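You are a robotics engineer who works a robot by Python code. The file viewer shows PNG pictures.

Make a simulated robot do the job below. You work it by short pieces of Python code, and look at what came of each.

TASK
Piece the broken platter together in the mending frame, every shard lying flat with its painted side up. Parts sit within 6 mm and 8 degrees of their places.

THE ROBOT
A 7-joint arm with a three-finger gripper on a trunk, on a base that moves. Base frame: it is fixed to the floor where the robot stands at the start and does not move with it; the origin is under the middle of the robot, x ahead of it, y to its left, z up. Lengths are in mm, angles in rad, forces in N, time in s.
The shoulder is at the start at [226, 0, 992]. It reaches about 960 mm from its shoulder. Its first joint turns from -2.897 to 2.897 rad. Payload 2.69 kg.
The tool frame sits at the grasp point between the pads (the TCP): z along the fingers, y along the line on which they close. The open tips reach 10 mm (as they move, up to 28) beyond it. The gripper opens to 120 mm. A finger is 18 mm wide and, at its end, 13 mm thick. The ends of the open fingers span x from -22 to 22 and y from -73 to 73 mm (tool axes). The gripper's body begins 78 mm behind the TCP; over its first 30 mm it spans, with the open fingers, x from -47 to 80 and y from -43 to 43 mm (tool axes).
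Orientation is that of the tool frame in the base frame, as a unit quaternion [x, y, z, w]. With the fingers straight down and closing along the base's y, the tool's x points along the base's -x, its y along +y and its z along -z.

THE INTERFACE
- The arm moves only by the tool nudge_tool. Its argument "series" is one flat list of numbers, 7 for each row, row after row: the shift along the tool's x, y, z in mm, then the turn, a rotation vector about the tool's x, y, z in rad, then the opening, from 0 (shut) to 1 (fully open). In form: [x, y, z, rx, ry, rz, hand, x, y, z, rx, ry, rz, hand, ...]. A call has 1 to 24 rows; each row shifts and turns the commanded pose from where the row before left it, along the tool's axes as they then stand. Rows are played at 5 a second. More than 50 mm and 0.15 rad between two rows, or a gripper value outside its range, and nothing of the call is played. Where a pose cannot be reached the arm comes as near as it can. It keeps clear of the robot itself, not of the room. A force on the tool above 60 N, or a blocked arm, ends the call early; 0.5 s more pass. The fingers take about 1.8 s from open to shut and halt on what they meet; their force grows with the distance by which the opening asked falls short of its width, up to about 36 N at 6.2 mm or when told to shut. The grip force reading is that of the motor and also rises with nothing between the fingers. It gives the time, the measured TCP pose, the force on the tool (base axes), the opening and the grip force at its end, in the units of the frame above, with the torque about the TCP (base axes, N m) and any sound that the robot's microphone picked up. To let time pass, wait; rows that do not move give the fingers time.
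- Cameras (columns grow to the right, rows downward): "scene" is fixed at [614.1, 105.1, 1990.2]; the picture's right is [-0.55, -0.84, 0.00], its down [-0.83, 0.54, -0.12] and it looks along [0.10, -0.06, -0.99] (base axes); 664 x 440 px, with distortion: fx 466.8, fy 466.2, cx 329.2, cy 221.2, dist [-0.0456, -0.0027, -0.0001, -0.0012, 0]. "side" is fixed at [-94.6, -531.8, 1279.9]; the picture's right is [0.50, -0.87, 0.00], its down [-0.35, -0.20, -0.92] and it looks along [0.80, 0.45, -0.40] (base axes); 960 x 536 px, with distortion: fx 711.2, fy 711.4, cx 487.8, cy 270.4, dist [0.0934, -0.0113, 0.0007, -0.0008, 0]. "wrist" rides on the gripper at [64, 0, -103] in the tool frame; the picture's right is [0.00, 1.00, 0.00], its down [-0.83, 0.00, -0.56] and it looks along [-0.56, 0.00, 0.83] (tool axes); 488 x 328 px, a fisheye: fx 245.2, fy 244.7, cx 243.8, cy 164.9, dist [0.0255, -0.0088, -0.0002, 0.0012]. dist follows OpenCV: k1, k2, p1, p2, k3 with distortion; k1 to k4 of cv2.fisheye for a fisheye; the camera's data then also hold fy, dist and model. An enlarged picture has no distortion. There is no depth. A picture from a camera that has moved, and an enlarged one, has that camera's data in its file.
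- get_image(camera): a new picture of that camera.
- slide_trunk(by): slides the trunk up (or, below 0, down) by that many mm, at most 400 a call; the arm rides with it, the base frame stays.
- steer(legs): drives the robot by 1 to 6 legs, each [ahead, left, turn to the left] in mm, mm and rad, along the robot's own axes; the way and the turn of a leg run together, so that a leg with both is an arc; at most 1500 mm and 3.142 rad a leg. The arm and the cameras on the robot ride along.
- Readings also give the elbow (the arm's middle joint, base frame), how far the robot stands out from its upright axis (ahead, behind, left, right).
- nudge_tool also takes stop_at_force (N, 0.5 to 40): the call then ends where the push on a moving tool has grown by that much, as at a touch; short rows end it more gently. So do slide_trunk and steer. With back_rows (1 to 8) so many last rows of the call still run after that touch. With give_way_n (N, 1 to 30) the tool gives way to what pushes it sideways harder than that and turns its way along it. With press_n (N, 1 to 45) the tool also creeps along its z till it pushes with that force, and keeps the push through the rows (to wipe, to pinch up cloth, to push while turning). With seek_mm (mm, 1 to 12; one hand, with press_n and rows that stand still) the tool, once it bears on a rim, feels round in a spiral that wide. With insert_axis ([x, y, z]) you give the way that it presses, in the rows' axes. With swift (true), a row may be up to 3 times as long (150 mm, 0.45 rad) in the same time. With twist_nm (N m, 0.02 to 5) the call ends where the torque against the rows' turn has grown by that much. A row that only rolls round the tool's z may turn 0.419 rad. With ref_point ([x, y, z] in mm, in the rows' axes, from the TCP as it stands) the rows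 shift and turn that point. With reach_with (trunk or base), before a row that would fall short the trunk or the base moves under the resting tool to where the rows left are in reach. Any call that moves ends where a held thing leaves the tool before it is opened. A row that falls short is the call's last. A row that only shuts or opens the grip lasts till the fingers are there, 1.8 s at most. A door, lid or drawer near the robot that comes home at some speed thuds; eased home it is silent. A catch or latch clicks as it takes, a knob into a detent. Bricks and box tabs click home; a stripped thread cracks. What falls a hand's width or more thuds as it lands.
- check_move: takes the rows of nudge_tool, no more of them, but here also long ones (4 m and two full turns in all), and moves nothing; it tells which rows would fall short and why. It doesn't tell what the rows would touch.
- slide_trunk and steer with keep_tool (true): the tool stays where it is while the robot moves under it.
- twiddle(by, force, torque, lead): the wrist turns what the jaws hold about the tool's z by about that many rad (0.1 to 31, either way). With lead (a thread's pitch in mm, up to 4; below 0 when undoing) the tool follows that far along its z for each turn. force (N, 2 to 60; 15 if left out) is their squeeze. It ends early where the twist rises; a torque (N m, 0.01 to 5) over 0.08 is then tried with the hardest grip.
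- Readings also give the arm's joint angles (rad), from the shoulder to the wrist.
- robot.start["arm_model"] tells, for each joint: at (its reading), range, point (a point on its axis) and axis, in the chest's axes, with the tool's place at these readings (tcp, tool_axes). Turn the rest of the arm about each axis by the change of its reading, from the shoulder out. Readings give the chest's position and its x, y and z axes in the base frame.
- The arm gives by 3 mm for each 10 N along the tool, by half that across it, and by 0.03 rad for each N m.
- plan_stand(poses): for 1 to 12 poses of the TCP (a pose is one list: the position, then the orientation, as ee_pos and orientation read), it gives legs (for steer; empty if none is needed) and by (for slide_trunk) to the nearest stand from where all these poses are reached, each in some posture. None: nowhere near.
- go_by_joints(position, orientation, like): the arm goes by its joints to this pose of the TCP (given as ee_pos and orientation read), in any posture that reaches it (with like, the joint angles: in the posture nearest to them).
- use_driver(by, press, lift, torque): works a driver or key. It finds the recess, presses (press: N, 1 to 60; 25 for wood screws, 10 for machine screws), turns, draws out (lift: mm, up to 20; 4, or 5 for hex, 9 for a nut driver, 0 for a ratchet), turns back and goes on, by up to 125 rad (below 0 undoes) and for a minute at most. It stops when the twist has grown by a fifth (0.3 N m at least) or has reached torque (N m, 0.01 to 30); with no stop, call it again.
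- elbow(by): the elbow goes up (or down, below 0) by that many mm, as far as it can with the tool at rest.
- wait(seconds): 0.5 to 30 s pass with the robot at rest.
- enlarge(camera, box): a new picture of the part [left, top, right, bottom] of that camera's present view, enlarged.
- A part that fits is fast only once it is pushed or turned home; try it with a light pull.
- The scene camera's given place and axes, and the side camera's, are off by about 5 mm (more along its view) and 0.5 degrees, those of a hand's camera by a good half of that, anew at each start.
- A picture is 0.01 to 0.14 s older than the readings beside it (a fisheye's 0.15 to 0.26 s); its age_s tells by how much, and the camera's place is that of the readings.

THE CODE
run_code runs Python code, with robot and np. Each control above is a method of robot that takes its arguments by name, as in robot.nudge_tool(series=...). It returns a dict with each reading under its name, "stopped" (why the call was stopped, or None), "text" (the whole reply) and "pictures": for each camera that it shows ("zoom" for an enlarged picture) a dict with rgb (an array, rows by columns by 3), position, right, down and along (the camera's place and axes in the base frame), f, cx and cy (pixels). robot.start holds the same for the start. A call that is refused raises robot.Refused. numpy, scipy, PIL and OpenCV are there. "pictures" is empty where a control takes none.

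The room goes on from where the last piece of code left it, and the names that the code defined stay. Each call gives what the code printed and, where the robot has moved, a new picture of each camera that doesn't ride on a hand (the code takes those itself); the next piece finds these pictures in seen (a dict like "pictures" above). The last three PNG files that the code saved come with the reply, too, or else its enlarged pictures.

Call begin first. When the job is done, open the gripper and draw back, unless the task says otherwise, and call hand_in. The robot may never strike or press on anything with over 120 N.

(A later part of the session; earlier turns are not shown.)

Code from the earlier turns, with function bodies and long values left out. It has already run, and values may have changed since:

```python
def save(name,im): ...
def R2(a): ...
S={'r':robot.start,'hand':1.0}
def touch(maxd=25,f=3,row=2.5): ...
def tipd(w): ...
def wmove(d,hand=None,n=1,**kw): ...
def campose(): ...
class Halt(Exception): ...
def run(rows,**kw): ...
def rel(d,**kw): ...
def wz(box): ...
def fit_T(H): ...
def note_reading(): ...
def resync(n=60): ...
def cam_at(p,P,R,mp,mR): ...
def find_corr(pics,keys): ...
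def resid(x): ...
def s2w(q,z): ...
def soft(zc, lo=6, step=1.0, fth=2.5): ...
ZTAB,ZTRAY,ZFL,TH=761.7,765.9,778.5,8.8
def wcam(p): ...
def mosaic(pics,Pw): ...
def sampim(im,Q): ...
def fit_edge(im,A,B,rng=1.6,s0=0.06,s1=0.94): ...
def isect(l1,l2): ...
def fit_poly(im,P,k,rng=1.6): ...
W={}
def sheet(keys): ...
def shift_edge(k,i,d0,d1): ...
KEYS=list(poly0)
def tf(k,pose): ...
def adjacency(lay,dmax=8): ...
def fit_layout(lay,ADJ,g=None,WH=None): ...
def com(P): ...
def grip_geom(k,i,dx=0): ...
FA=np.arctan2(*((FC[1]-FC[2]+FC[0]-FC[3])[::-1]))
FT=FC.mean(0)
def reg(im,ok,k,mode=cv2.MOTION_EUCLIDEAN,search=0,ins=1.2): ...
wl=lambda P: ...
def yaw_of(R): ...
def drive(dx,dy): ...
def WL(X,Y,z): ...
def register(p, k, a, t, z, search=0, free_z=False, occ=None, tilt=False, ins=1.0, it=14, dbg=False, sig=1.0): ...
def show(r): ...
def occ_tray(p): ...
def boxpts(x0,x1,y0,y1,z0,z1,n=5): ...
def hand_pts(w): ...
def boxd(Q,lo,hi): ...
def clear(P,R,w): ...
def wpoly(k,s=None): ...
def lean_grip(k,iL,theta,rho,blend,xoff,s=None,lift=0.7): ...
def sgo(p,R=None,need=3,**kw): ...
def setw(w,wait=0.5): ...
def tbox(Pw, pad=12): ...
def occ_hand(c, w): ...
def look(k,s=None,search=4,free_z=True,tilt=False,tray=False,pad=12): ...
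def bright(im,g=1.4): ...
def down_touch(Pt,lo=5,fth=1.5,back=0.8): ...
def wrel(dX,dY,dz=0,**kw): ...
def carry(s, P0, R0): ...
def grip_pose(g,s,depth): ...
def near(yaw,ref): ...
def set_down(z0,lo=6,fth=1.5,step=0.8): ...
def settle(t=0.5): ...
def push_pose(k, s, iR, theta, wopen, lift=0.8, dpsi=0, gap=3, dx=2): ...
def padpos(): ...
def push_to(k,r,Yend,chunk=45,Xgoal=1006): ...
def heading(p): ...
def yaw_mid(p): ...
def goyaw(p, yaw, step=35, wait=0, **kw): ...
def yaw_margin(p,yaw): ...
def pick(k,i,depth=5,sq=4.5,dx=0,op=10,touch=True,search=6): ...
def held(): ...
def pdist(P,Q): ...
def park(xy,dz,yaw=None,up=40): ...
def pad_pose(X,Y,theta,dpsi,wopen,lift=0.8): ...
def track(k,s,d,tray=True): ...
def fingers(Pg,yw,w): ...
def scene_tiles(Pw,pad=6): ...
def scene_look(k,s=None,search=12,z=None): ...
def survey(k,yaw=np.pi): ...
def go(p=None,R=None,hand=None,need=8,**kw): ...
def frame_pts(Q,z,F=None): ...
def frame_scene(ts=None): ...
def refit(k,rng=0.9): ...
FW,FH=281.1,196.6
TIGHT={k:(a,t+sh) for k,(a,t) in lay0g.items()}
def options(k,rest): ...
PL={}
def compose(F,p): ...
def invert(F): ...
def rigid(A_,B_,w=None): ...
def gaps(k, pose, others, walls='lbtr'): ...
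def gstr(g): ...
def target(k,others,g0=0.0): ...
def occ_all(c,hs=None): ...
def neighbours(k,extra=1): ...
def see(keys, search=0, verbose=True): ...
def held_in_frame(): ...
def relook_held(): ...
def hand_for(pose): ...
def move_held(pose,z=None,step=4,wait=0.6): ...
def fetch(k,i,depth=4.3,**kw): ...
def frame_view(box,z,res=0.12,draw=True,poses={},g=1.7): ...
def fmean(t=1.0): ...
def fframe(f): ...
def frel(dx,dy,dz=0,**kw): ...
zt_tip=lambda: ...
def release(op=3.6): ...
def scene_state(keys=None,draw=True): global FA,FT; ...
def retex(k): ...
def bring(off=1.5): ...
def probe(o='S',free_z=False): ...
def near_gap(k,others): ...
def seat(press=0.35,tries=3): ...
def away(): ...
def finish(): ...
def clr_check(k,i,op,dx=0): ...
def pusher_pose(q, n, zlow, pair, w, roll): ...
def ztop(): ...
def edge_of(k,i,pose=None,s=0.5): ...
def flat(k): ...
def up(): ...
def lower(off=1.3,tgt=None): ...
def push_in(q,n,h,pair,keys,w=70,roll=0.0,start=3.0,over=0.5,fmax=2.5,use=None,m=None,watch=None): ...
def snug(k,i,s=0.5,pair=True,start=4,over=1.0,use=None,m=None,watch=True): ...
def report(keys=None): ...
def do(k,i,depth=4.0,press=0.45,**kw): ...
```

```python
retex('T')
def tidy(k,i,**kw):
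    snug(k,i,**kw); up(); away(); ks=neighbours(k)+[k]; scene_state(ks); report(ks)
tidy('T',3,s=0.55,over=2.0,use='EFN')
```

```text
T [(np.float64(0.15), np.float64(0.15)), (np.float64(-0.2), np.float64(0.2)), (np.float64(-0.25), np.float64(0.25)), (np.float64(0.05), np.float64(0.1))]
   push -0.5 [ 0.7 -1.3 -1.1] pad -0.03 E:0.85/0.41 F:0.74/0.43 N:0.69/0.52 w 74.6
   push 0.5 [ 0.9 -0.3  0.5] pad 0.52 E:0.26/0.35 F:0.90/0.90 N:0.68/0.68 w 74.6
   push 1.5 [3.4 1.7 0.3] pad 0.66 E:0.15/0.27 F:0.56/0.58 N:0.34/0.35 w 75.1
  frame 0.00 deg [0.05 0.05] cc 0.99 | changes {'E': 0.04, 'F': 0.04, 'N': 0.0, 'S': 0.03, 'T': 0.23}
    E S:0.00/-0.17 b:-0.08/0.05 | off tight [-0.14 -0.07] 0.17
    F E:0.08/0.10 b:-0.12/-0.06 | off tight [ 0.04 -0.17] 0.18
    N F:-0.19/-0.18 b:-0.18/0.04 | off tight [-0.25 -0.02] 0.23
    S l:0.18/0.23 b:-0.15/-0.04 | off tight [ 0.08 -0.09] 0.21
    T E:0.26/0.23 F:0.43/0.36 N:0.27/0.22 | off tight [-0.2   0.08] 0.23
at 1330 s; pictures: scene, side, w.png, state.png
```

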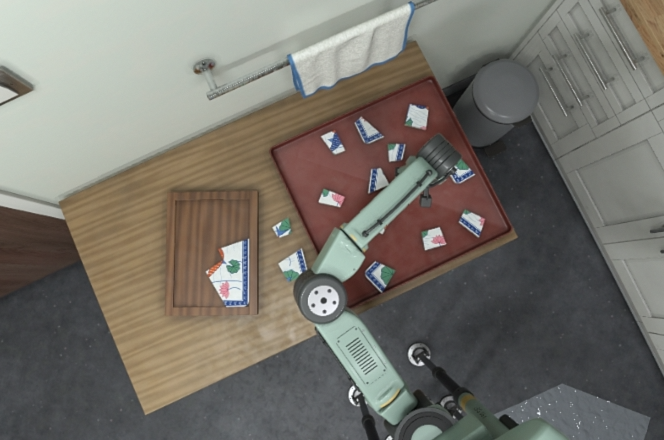

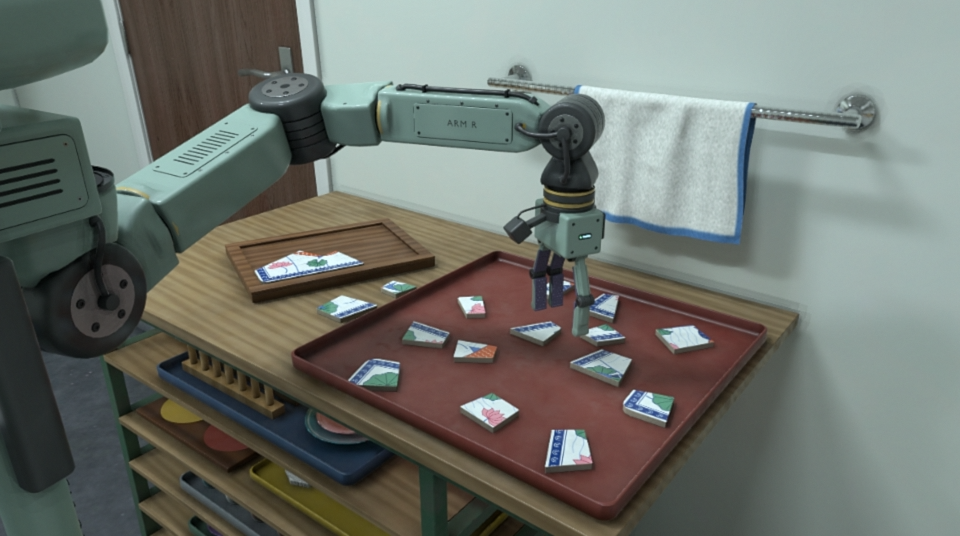

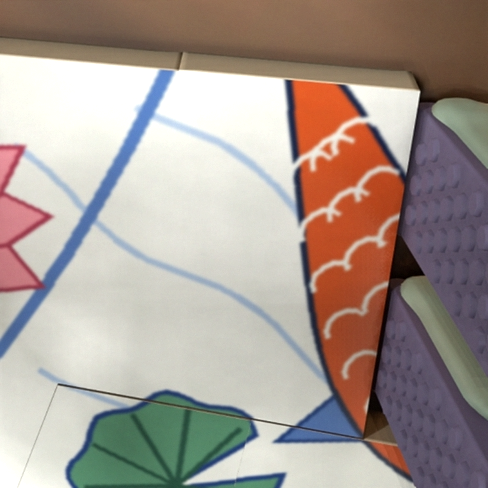

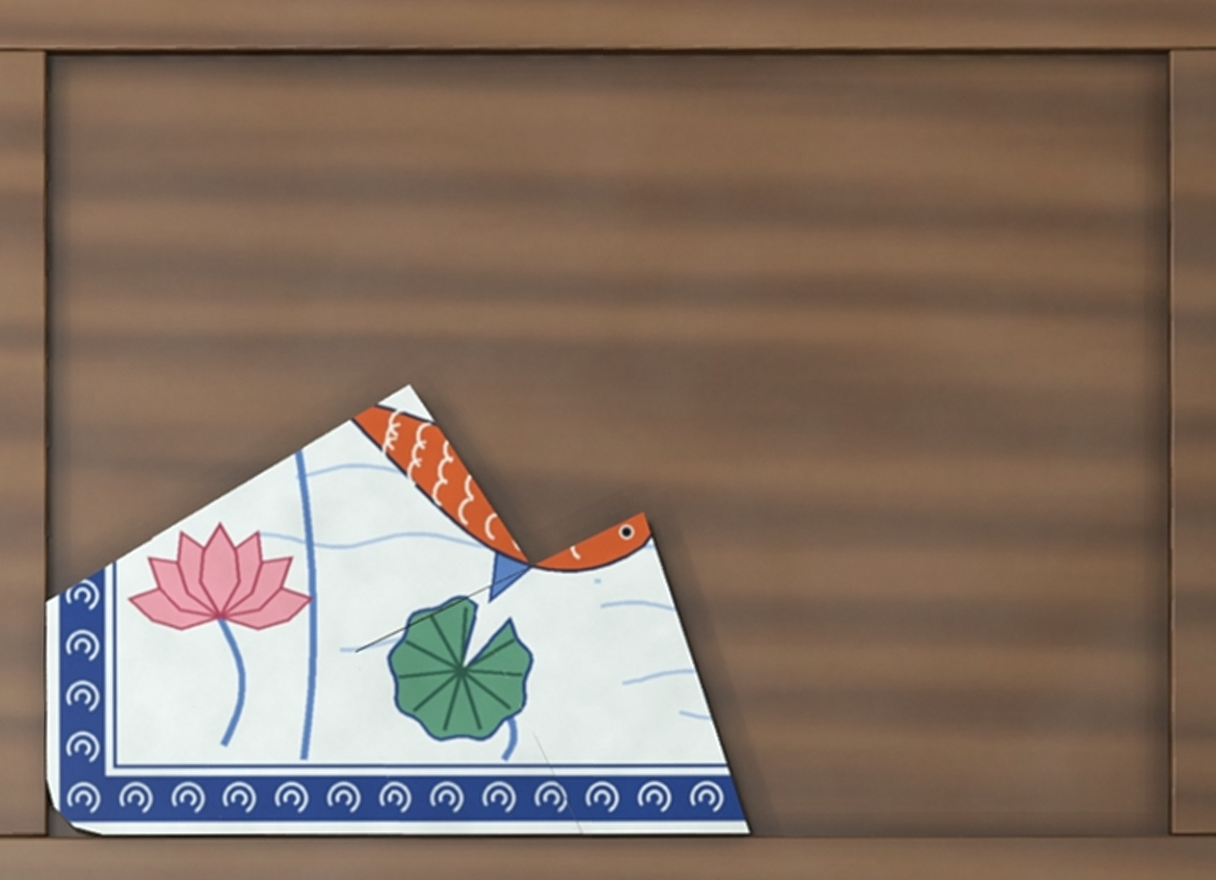

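```python
print(clr_check('M',3,10),clr_check('M',2,10))
do('M',2)
```

```text
(np.float64(4.2), np.float64(111.4)) (np.float64(33.3), np.float64(116.1))
scene view poor a 3.11 t [654.27 -75.59] z 774.70 sl [0. 0.] cc 0.19 vis 1.00
M touch None w 41.6 41.7 grip 20.7 F [-0.6, -0.3, 0.5] | a -0.11 t [655.94 -84.33] z 775.82 sl [0. 0.] cc 0.99 vis 1.00 | a 0.13 t [655.98 -84.7 ] z 775.83 sl [-0.006  0.002] cc 0.98 vis 0.99
  lifted: slip [-0.    0.01] 0.01 [-0.007  0.002] grip 20.6
  depth in hand 3.88
  held moved 0.02 grip 20.5
   see zt 786.19 [-0.11  1.04 -0.52] {'N': '0.15(v0.9)', 'T': '0.18(v0.3)', 'F': '0.18(v0.3)'}
   ( F not used a 170.29 t [758.29 295.  ] z 786.01 sl [0. 0.] cc 1.00 vis 0.24 )
   see zt 786.79 [-0.39  0.8 ] {'N': '0.14(v1.0)', 'T': '0.19(v0.4)'}
  hover: N:2.12/2.11 T:1.72/1.61
   ( F not used a 170.26 t [758.37 295.11] z 785.74 sl [0. 0.] cc 1.00 vis 0.25 )
   see zt 786.06 [-0.43  0.71] {'N': '0.13(v1.0)', 'T': '0.23(v0.3)'}
  low: tips 0.5 N:2.31/2.31 T:1.83/1.76 F [1.  0.2 2.3] held top above 5.1
  seat: N:0.39/0.34 T:0.40/0.23 F [0.2 2.1 2.9] slip 0.05
  seat: N:0.16/0.20 T:0.16/0.06 F [0.8 4.4 1.7] slip 0.02
  released M shift [0.04 0.49] turn 0.12 z-zt 0.49 slope [0.002 0.007] cc 0.97
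  frame 0.01 deg [0.04 0.04] cc 0.99 | changes {'N': 0.08, 'T': 0.31, 'F': 0.21, 'M': 0.19}
    N F:-0.18/-0.02 b:-0.19/-0.06 | off tight [-0.15 -0.05] 0.10
    T E:0.25/0.26 F:0.11/0.07 N:-0.01/-0.08 | off tight [-0.11 -0.22] 0.18
    F E:0.08/0.10 b:-0.12/-0.05 | off tight [ 0.04 -0.17] 0.18
    M N:0.21/0.30 T:0.04/0.11 | off tight [-0.47  0.16] 0.33
at 1372 s; pictures: scene, side, state.png
```

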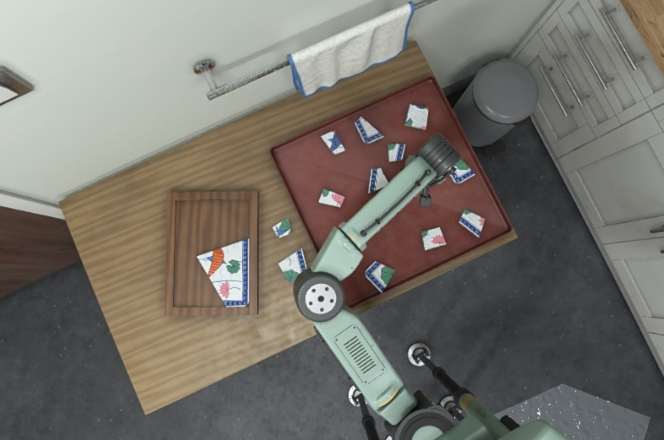

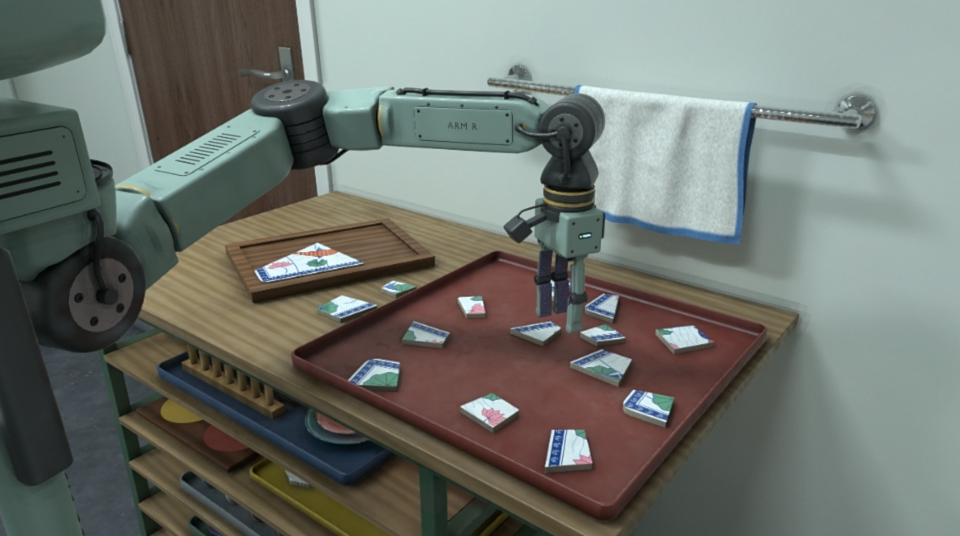

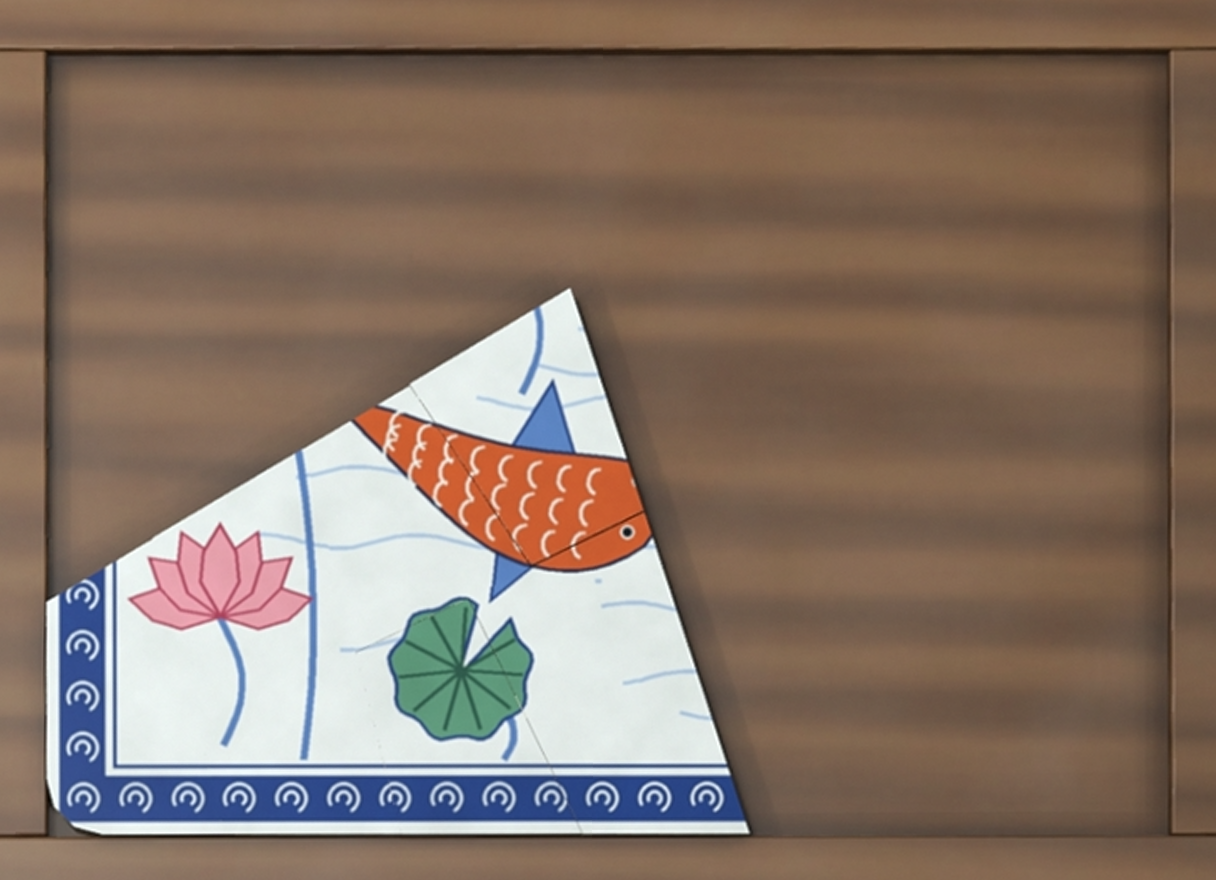

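View /tmp/state.png

```text
The path /tmp/state.png does not exist. Please provide a valid path.
```

```python
rest=[k for k in KEYS if k not in PL]
for k in rest:
    r=scene_look(k,z=(ZTAB if k in 'ADST' else ZTRAY)+TH)
    print(k, show(r), np.round(r['t']-W[k]['t'],1) if r else None)
for k in 'JDIPL': options(k,rest)
scene_state(); report()
```

```text
A a 0.40 t [679.96 176.7 ] z 770.50 sl [0. 0.] cc 0.89 vis 1.00 [ 0. -0.]
B a -14.08 t [903.92 -94.49] z 774.70 sl [0. 0.] cc 1.00 vis 1.00 [-0.  0.]
C a -14.44 t [ 884.85 -187.81] z 774.70 sl [0. 0.] cc 1.00 vis 1.00 [0. 0.]
D a -2.37 t [781.53 147.46] z 770.50 sl [0. 0.] cc 1.00 vis 1.00 [0.7 2.7]
G a 0.02 t [ 841.47 -327.46] z 774.70 sl [0. 0.] cc 1.00 vis 1.00 [2.5 2.5]
H a 0.02 t [ 789.57 -221.35] z 774.70 sl [0. 0.] cc 1.00 vis 1.00 [0.7 1.4]
I a 0.05 t [778.14  -6.72] z 774.70 sl [0. 0.] cc 1.00 vis 1.00 [ 0.2 -0. ]
J a -0.21 t [ 756.76 -138.18] z 774.70 sl [0. 0.] cc 0.99 vis 1.00 [ 0.  -0.7]
K a 4.05 t [ 712.53 -250.7 ] z 774.70 sl [0. 0.] cc 0.10 vis 1.00 [0.2 5.9]
L a -5.70 t [674.29   2.15] z 774.70 sl [0. 0.] cc 0.08 vis 1.00 [12.3  0.5]
O a 0.07 t [ 648.72 -336.3 ] z 774.70 sl [0. 0.] cc 0.87 vis 1.00 [1.6 0.4]
P a 0.00 t [542.34  -0.04] z 774.70 sl [0. 0.] cc 1.00 vis 1.00 [-2.5 -1. ]
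Q a -0.18 t [ 542.68 -173.38] z 774.70 sl [0. 0.] cc 0.98 vis 1.00 [-0.3  0.9]
R a 0.01 t [ 521.52 -285.3 ] z 774.70 sl [0. 0.] cc 1.00 vis 1.00 [1.2 0.7]
  J e0 cost 12.1 w 56 yaw  260 (m  22) ->   -2 (m   5) clr 33 rim 139
  D e0 cost 6.1 w 39 yaw  258 (m  49) ->   79 (m  85) clr 31 rim 31
  D e1 cost 11.7 w 45 yaw  -20 (m  17) ->  162 (m 167) clr 38 rim 7
  D e2 cost 6.2 w 39 yaw   90 (m 127) ->  272 (m  67) clr 32 rim 29
  D e3 cost 9.1 w 46 yaw  177 (m 130) ->   -2 (m   3) clr 50 rim 6
  I e0 cost 4.8 w 35 yaw  225 (m  67) ->   -2 (m  -0) clr 54 rim 50
  I e1 cost 6.3 w 60 yaw  302 (m  -6) ->   76 (m  77) clr 41 rim 51
  I e2 cost 4.8 w 35 yaw   35 (m  87) ->  169 (m 171) clr 63 rim 56
  I e3 cost 1.7 w 60 yaw  126 (m 166) ->  259 (m  83) clr 46 rim 36
  P e0 cost 10.8 w 61 yaw  191 (m  70) ->  238 (m 110) clr 67 rim -2
  P e1 cost 7.3 w 65 yaw  295 (m  18) ->  -18 (m   6) clr 37 rim -19
  P e2 cost 10.7 w 61 yaw   32 (m 115) ->   79 (m  76) clr 56 rim -6
  P e3 cost 7.0 w 65 yaw  101 (m 160) ->  148 (m 145) clr 41 rim -18
  L e0 cost 10.6 w 48 yaw  288 (m  -6) ->  -11 (m   1) clr 42 rim 69
  L e1 cost 2.0 w 62 yaw   15 (m  82) ->   76 (m  71) clr 60 rim 49
  L e2 cost 10.6 w 48 yaw   86 (m 154) ->  148 (m 143) clr 38 rim 71
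  L e3 cost 2.0 w 62 yaw  198 (m  79) ->  259 (m  89) clr 53 rim 44
  frame 0.01 deg [0.04 0.04] cc 0.99 | changes {'S': 0.03, 'E': 0.04, 'F': 0.0, 'N': 0.0, 'T': 0.0, 'M': 0.0}
    S l:0.18/0.19 b:-0.13/-0.05 | off tight [ 0.07 -0.09] 0.17
    E S:0.01/-0.17 b:-0.08/0.01 | off tight [-0.15 -0.09] 0.13
    F E:0.12/0.11 b:-0.12/-0.05 | off tight [ 0.04 -0.17] 0.18
    N F:-0.18/-0.02 b:-0.19/-0.06 | off tight [-0.15 -0.05] 0.09
    T E:0.26/0.23 F:0.11/0.06 N:-0.01/-0.08 | off tight [-0.11 -0.22] 0.18
    M N:0.21/0.30 T:0.04/0.11 | off tight [-0.47  0.16] 0.32
at 1372 s; pictures: state.png
```

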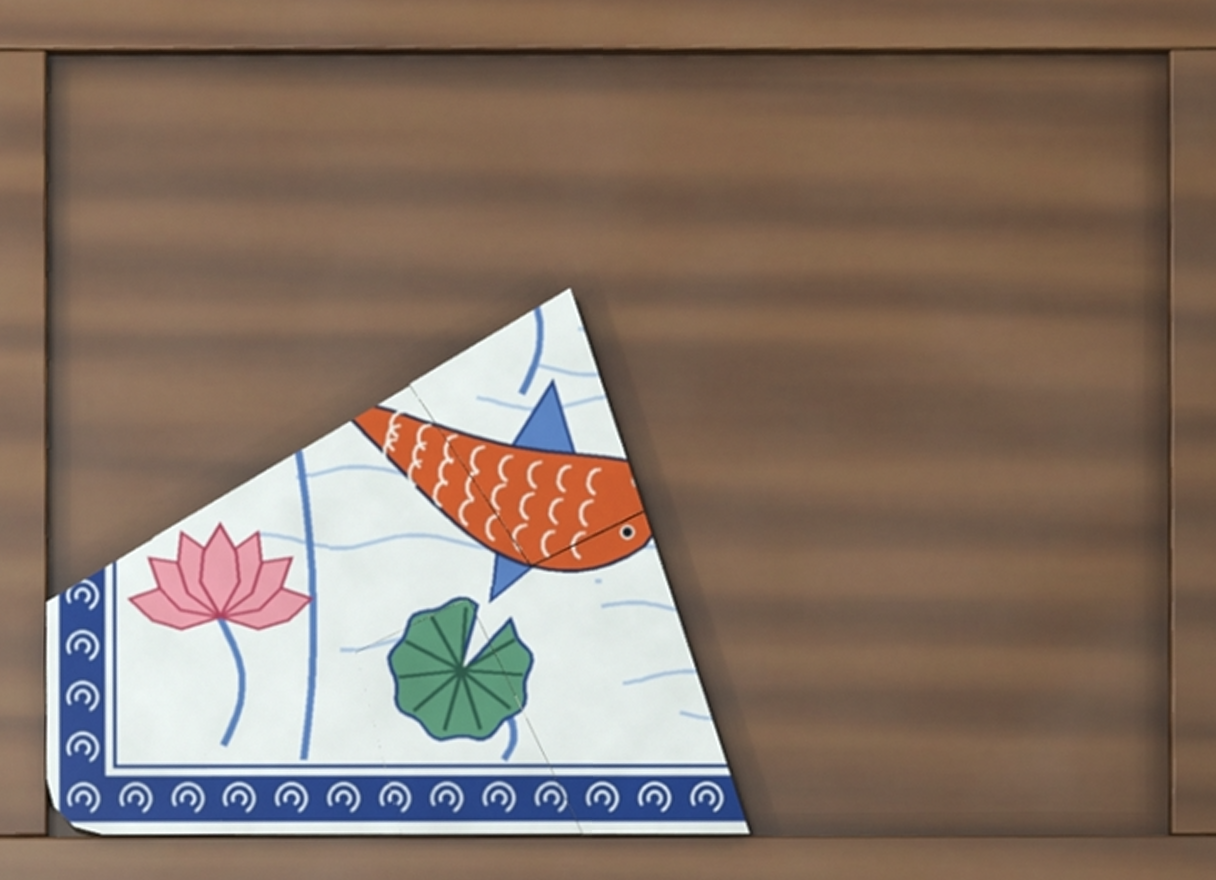

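```python
import cv2
def layout_img():
    sc=4; im=np.full((880,1216,3),255,np.uint8); px=lambda q:(int((q[0]+152)*sc),int((110-q[1])*sc))
    cv2.rectangle(im,px([-FW/2,FH/2]),px([FW/2,-FH/2]),(120,80,40),2)
    for k in KEYS:
        P=tf(k,PL[k] if k in PL else TIGHT[k]); c=P.mean(0)
        if k in PL: cv2.fillPoly(im,[np.array([px(q) for q in P])],(200,230,200))
        cv2.polylines(im,[np.array([px(q) for q in P])],True,(0,0,0),1); cv2.putText(im,k,px(c),0,0.9,(200,0,0),2)
        for i in range(4):
            m=(P[i]+P[(i+1)%4])/2; m=m+(c-m)/np.linalg.norm(c-m)*4; cv2.putText(im,str(i),px(m+[-1,-1]),0,0.45,(0,0,200),1)
    return im
save('layout.png',layout_img())
for i in range(4):
    g=grip_geom('J',i); print(i,{a:(np.round(b,1) if not isinstance(b,str) else b) for a,b in g.items()})
    Pg,yw=grip_pose(g,W['J'],4); sp=dict(a=FA+TIGHT['J'][0],t=FT+R2(FA)@TIGHT['J'][1],z=787); Pp,yp=grip_pose(g,sp,4); print('   margins',yaw_margin(Pg,yw),yaw_margin(Pp,yp),clr_check('J',i,10))
save('sc.png',robot.get_image(camera='scene')['pictures']['scene']['rgb'])
```

```text
0 {'k': 'J', 'i': np.int64(0), 'c': array([-0.3, -8.4]), 'a': np.float64(-1.7), 'w': np.float64(56.1), 'phi': np.float64(17.1), 'm': np.float64(10.2), 'm2': np.float64(4.0), 'off': np.float64(10.4), 'cost': np.float64(12.1)}
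   margins 22.230189684697677 4.580910264572907 (np.float64(33.3), np.float64(139.2))
1 {'k': 'J', 'i': np.int64(1), 'c': array([-0.1,  4.6]), 'a': np.float64(-0.1), 'w': np.float64(51.0), 'phi': np.float64(34.0), 'm': np.float64(18.5), 'm2': np.float64(15.0), 'off': np.float64(2.8), 'cost': np.float64(17.1)}
   margins 54.677629180042985 98.88255221635353 (np.float64(13.4), np.float64(164.3))
2 {'k': 'J', 'i': np.int64(2), 'c': array([-1.2,  1.2]), 'a': np.float64(1.1), 'w': np.float64(58.8), 'phi': np.float64(-17.1), 'm': np.float64(8.5), 'm2': np.float64(19.6), 'off': np.float64(-0.4), 'cost': np.float64(13.1)}
   margins 124.59161928601954 168.41025929719763 (np.float64(18.1), np.float64(135.8))
3 {'k': 'J', 'i': np.int64(3), 'c': array([-2.5, -5. ]), 'a': np.float64(2.4), 'w': np.float64(49.9), 'phi': np.float64(-34.0), 'm': np.float64(18.5), 'm2': np.float64(3.9), 'off': np.float64(-5.4), 'cost': np.float64(17.8)}
   margins 142.6521488546917 99.52204934625753 (np.float64(41.7), np.float64(146.5))
at 1372 s; pictures: layout.png, sc.png
```

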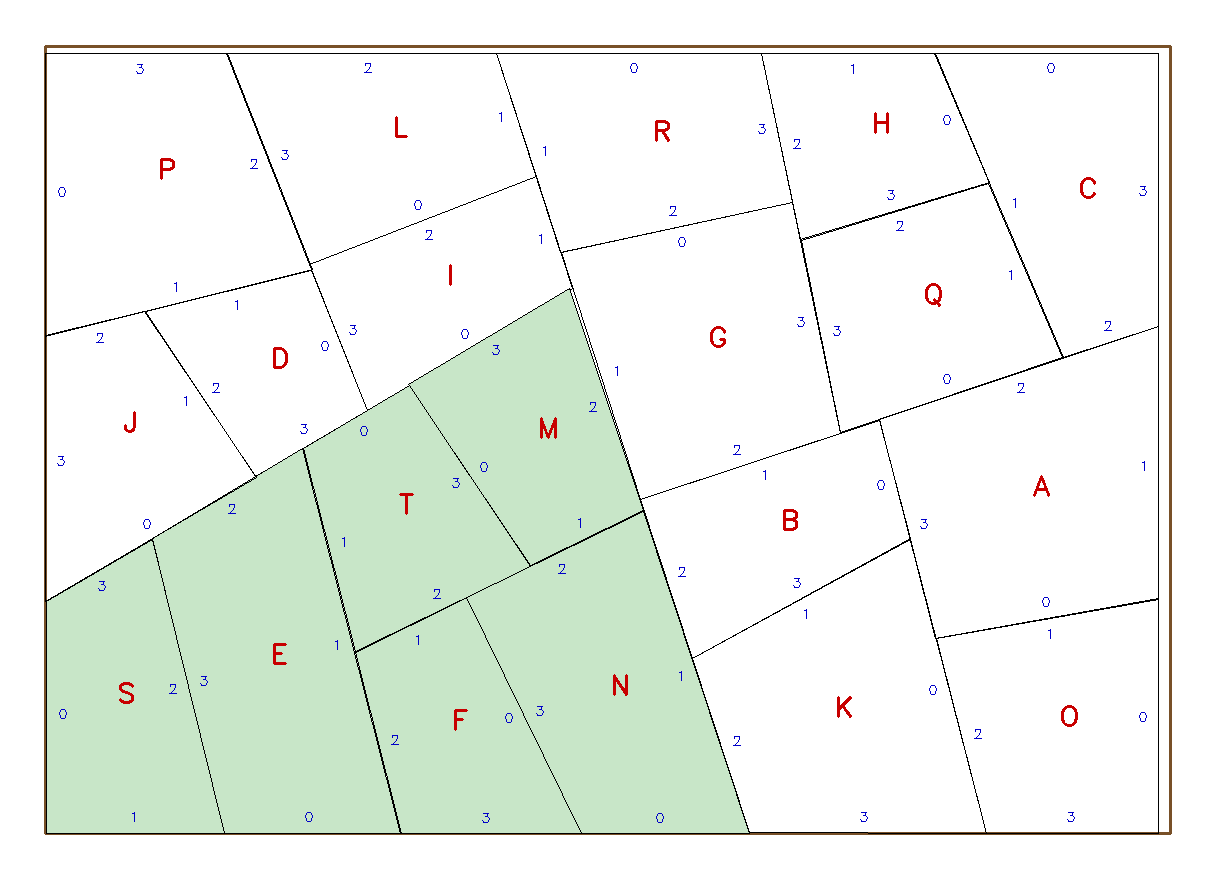

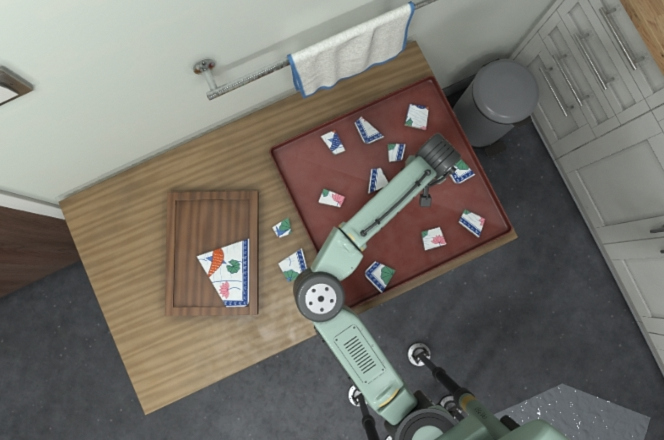

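```python
fetch('J',2,depth=4.0); save('w.png',bright(S['pic']['rgb'],1.7))
```

```text
J touch None w 58.8 58.5 grip 19.7 F [0.8, 0.8, 0.0] | a -0.09 t [ 757.55 -139.22] z 775.57 sl [0. 0.] cc 0.98 vis 1.00 | a 0.21 t [ 757.5  -139.03] z 775.24 sl [0.016 0.006] cc 0.98 vis 0.99
  lifted: slip [-0.05 -0.01] -0.1 [0.015 0.007] grip 20.2
  depth in hand 3.38
at 1383 s; pictures: scene, side, w.png
```

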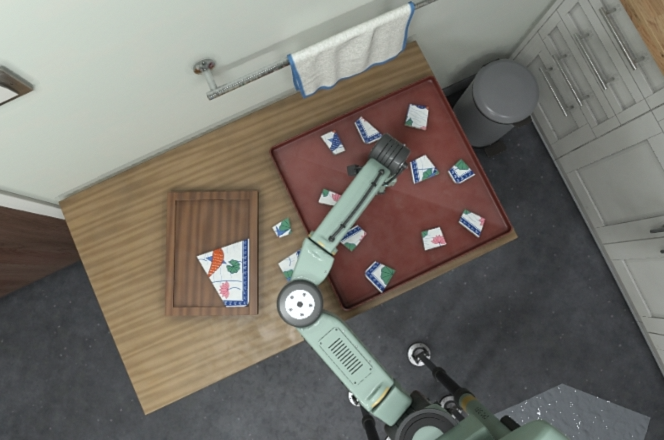

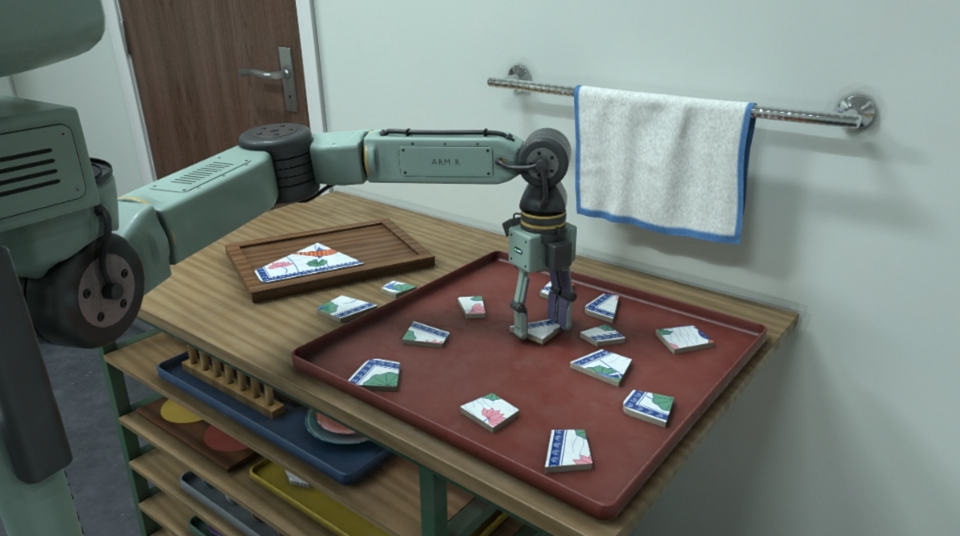

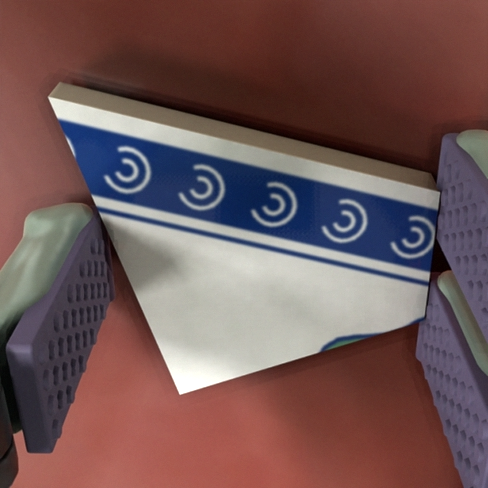

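```python
bring(1.5); lower(); save('w.png',bright(S['pic']['rgb'],1.7))
```

```text
held moved 0.02 grip 19.5
   see zt 787.74 [-0.06  0.08 -0.03] {'E': '0.17(v0.5)', 'S': '0.13(v0.9)', 'T': '0.30(v0.6)'}
   see zt 788.22 [-0.17  0.07  0.09] {'E': '0.13(v0.5)', 'S': '0.15(v0.9)', 'T': '0.30(v0.6)'}
  hover: E:1.22/1.31 S:1.46/1.47 l:1.76/1.63
   see zt 786.77 [-0.21  0.12  0.13] {'E': '0.10(v0.5)', 'S': '0.12(v0.9)', 'T': '0.24(v0.6)'}
  low: tips -0.7 E:1.55/1.60 S:1.72/1.75 l:1.52/1.46 F [-1.   0.7  3.2] held top above 4.2
at 1404 s; pictures: scene, side, w.png
```

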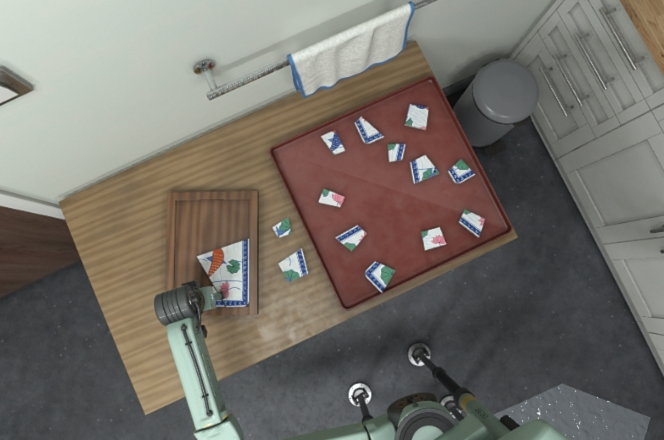

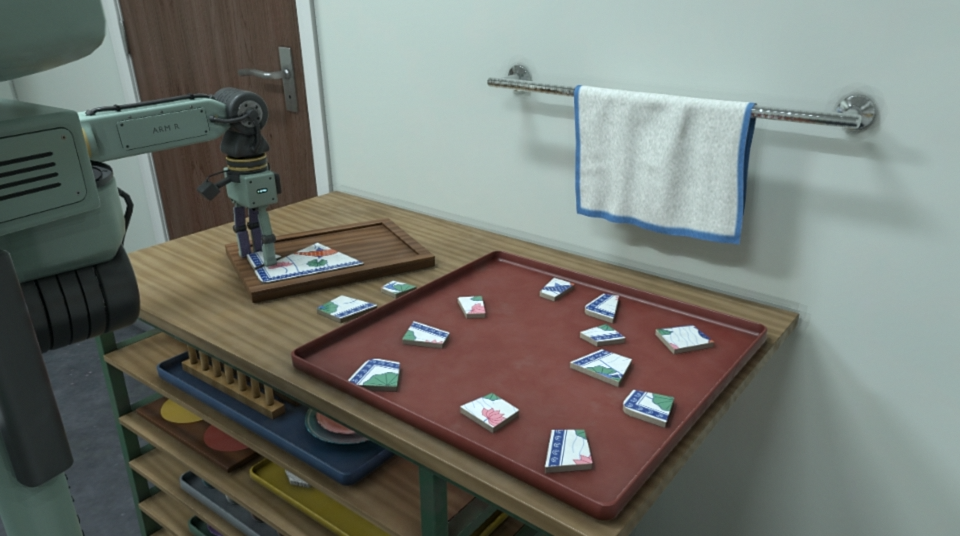

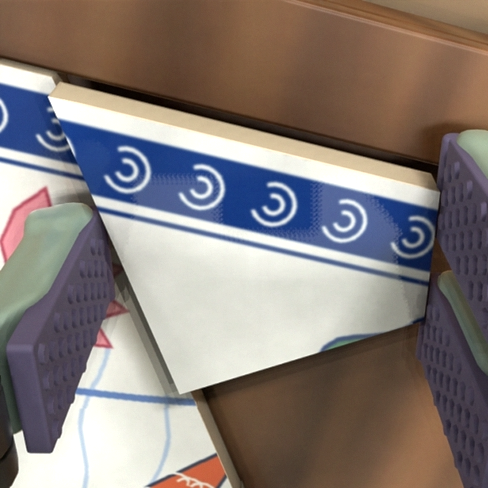

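```python
seat(0.45); finish(); away(); ks=neighbours('J')+['J']; scene_state(ks); report(ks)
```

```text
seat: E:0.18/0.18 S:0.24/0.33 l:0.44/0.47 F [0.5 3.6 2.4] slip 0.06
  seat: E:0.21/0.28 S:0.31/0.37 l:0.56/0.45 F [3.1 5.6 2.8] slip 0.01
  released J shift [0.2  0.17] turn -0.04 z-zt -0.44 slope [-0.011  0.016] cc 0.95
  frame 0.01 deg [0.01 0.03] cc 0.99 | changes {'E': 0.11, 'S': 0.22, 'T': 0.84, 'J': 0.34}
    E S:0.22/0.04 b:-0.09/-0.01 | off tight [ 0.1 -0.1] 0.12
    S l:0.21/0.21 b:-0.12/-0.05 | off tight [ 0.09 -0.08] 0.15
    T E:0.26/0.23 F:0.10/0.06 N:-0.02/-0.09 | off tight [ 0.11 -0.12] 0.17
    J E:0.02/0.06 S:-0.01/0.01 l:0.33/0.34 | off tight [0.32 0.11] 0.05
at 1418 s; pictures: scene, side, state.png
```

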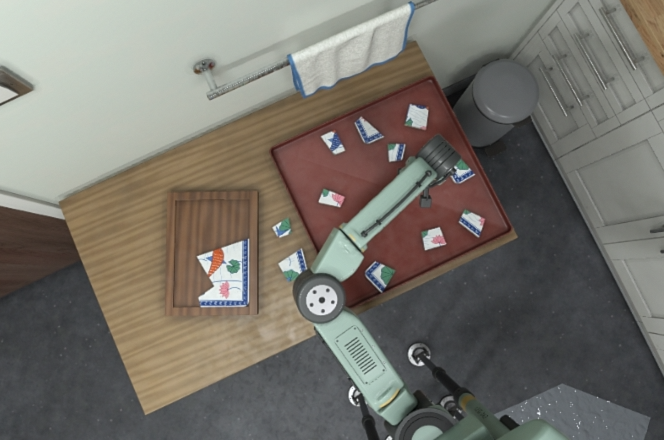

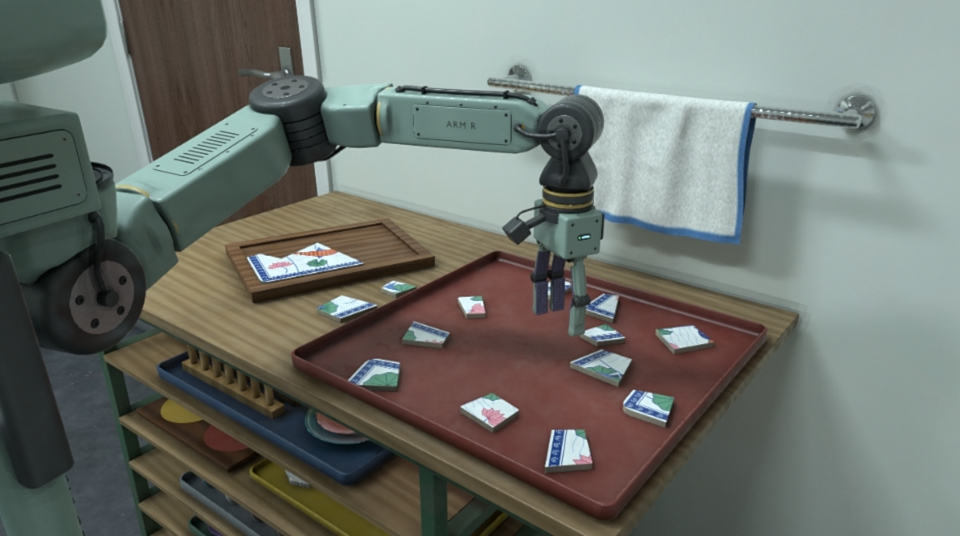

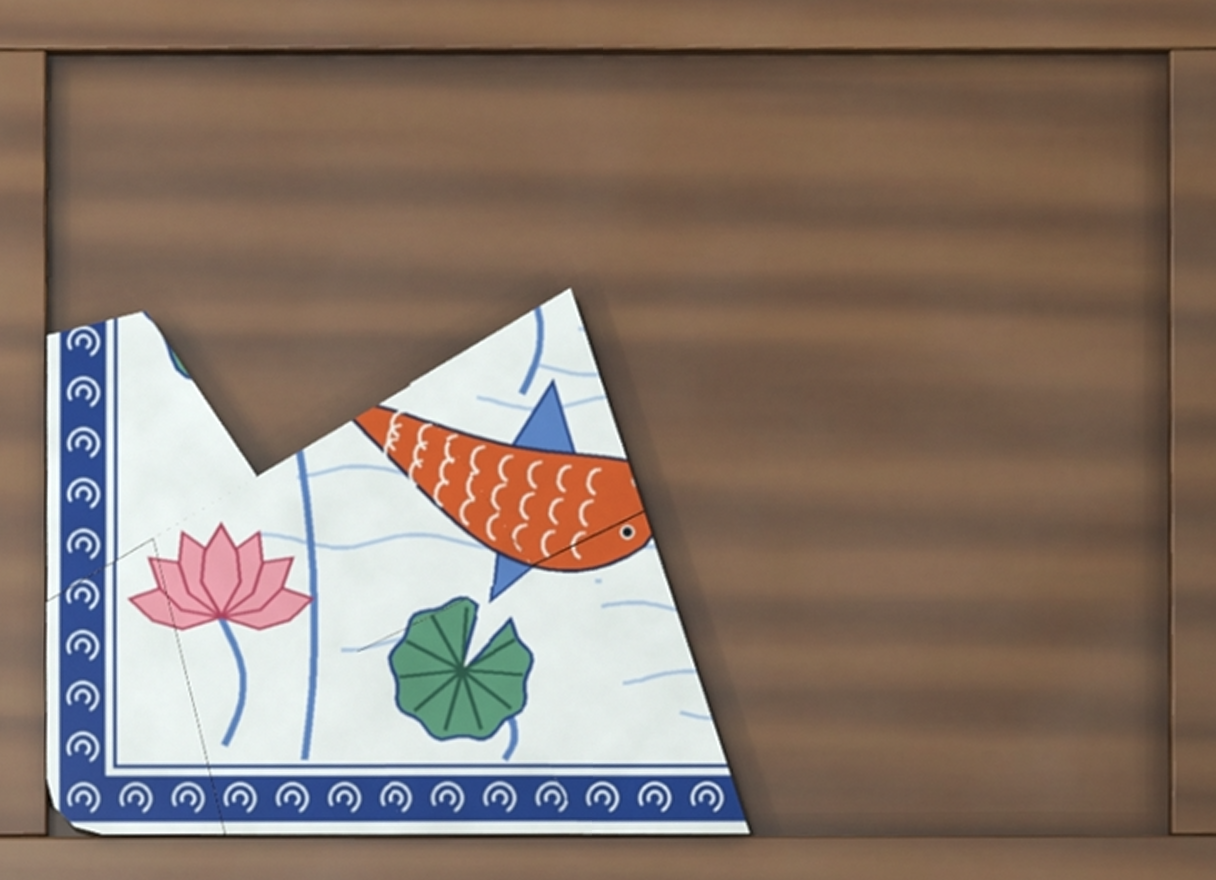

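```python
do('D',0)
```

```text
D touch None w 38.7 38.3 grip 19.7 F [0.4, -0.9, -0.4] | a -2.40 t [782.2 146.6] z 770.94 sl [0. 0.] cc 0.98 vis 1.00 | a -2.00 t [782.2  146.18] z 771.66 sl [-0.003 -0.009] cc 0.98 vis 0.98
  lifted: slip [-0.   -0.01] 0.01 [-0.004 -0.009] grip 20.1
  depth in hand 4.34
  held moved 0.08 grip 19.8
   ( M not used None )
   see zt 787.67 [ 0.02  0.11 -0.38] {'E': '0.13(v0.6)', 'J': '0.08(v0.4)', 'T': '0.08(v0.6)'}
   ( M not used None )
   see zt 787.84 [ 0.09  0.02 -0.33] {'E': '0.12(v0.6)', 'J': '0.08(v0.5)', 'T': '0.04(v0.6)'}
  hover: E:2.32/2.27 J:1.42/1.12 T:2.24/2.18
   ( M not used None )
   see zt 786.71 [ 0.13  0.11 -0.54] {'E': '0.11(v0.7)', 'J': '0.06(v0.5)', 'T': '0.07(v0.7)'}
  low: tips -0.4 E:2.51/2.47 J:1.52/1.21 T:2.33/2.29 F [ 0.5 -0.   3. ] held top above 5.1
  seat: E:0.19/0.19 J:-0.02/-0.26 T:-0.02/-0.03 F [2.  2.7 4.4] slip 0.05
  released D shift [-0.1   0.52] turn -0.07 z-zt 0.34 slope [0.007 0.015] cc 0.98
  frame 0.01 deg [0.   0.02] cc 0.99 | changes {'E': 0.21, 'J': 0.24, 'T': 0.11, 'M': 0.09, 'D': 0.55}
    E S:0.23/0.07 b:-0.09/-0.00 | off tight [ 0.11 -0.09] 0.13
    J E:-0.04/-0.04 S:-0.17/-0.10 l:0.03/0.15 | off tight [ 0.06 -0.16] 0.15
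    T E:0.26/0.23 F:0.07/0.03 N:-0.05/-0.12 | off tight [ 0.13 -0.14] 0.18
    M N:0.23/0.28 T:-0.11/-0.11 | off tight [-0.42  0.18] 0.25
    D E:0.70/0.69 J:0.17/0.01 T:0.69/0.69 | off tight [-0.29  0.38] 0.04
at 1462 s; pictures: scene, side, state.png
```

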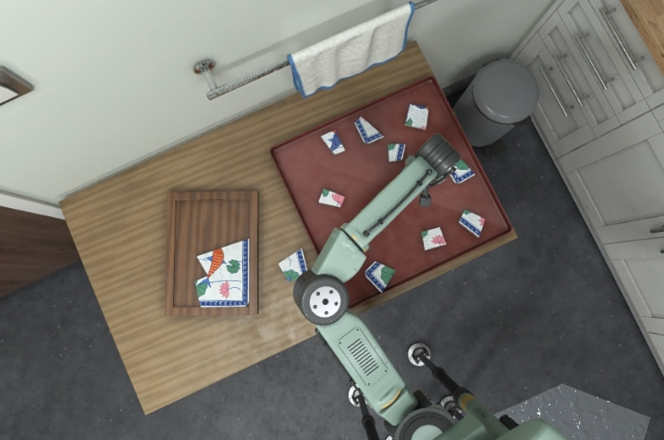

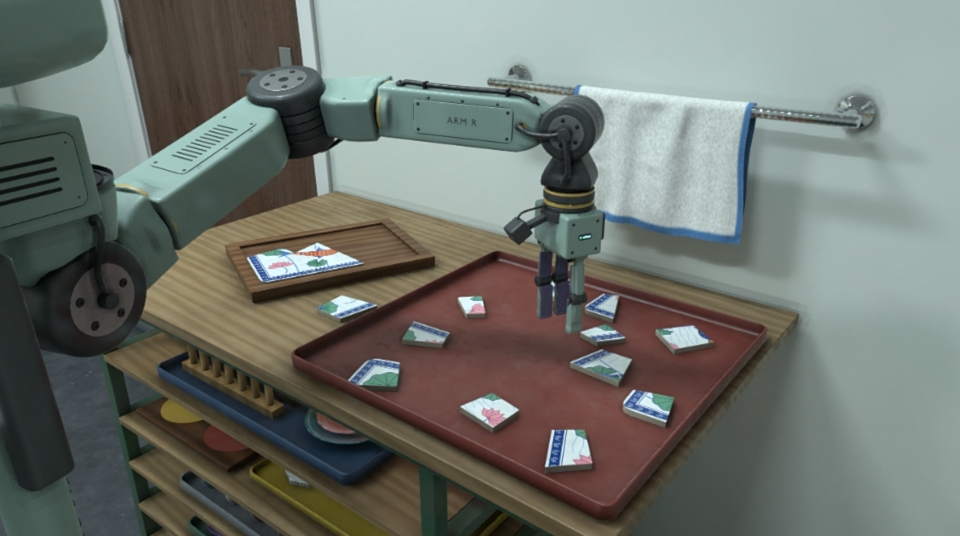

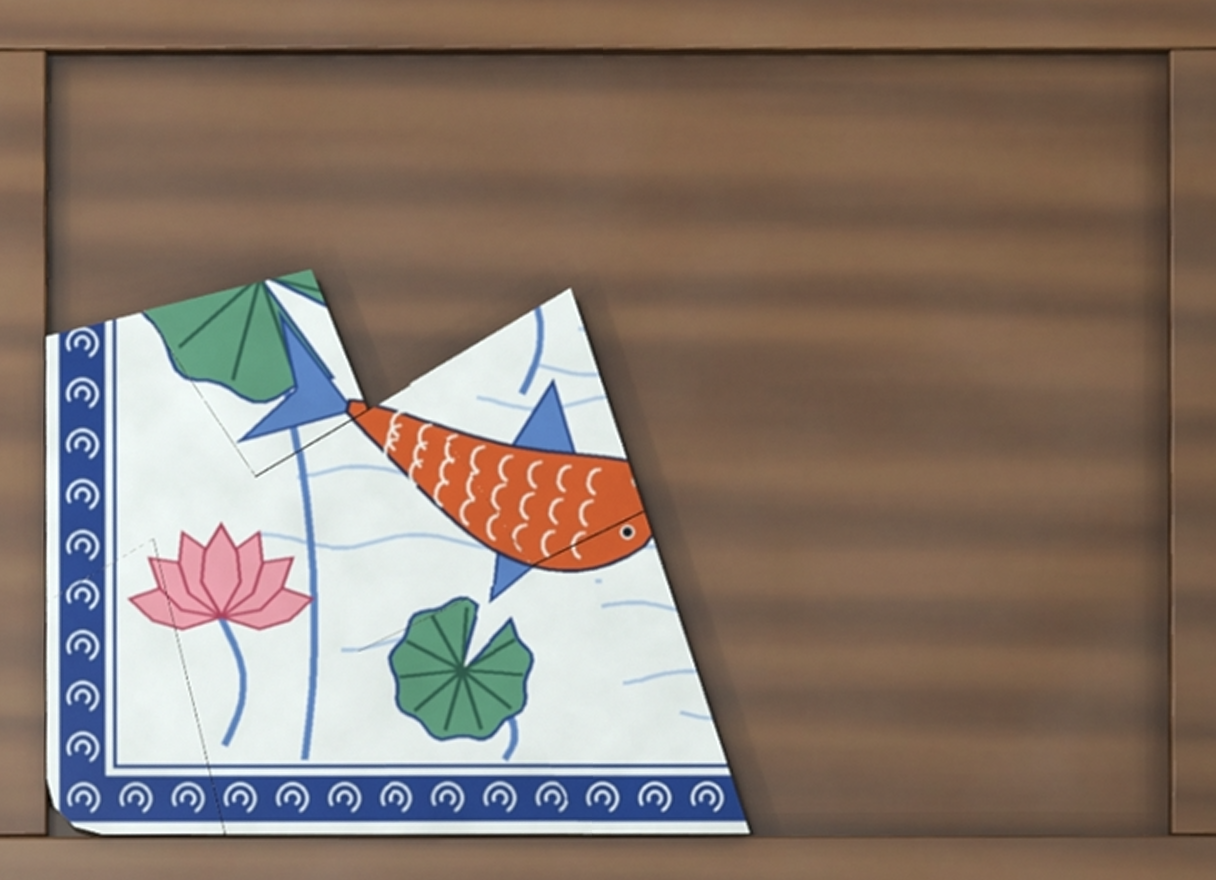

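```python
tidy('D',1,s=0.5,over=2.0,use='JET')
```

```text
push -0.5 [0.3 0.4 0.2] pad -1.05 E:0.61/0.59 J:0.30/0.09 T:0.58/0.57 w 75.0
   push 0.5 [-0.9  0.5 -0.2] pad 0.01 E:0.56/0.55 J:0.21/0.01 T:0.54/0.53 w 75.0
   push 1.5 [-1.   1.5 -0.5] pad 0.62 E:0.20/0.18 J:0.01/-0.22 T:0.17/0.15 w 74.9
   push 2.0 [-1.5  2.2  0.4] pad 0.51 E:0.16/0.15 J:-0.02/-0.23 T:0.14/0.13 w 75.4
  frame 0.01 deg [0.   0.02] cc 0.99 | changes {'E': 0.07, 'J': 0.06, 'T': 0.07, 'M': 0.05, 'D': 0.09}
    E S:0.30/0.10 b:-0.09/-0.01 | off tight [ 0.16 -0.1 ] 0.11
    J E:-0.02/0.00 S:-0.11/-0.08 l:0.08/0.12 | off tight [ 0.09 -0.13] 0.08
    T E:0.27/0.24 F:0.08/0.04 N:-0.05/-0.12 | off tight [ 0.19 -0.11] 0.16
    M N:0.23/0.27 T:-0.14/-0.16 | off tight [-0.39  0.19] 0.21
    D E:0.26/0.24 J:-0.00/-0.15 T:0.19/0.19 | off tight [-0.13 -0.09] -0.01
at 1493 s; pictures: scene, side, w.png, state.png
```

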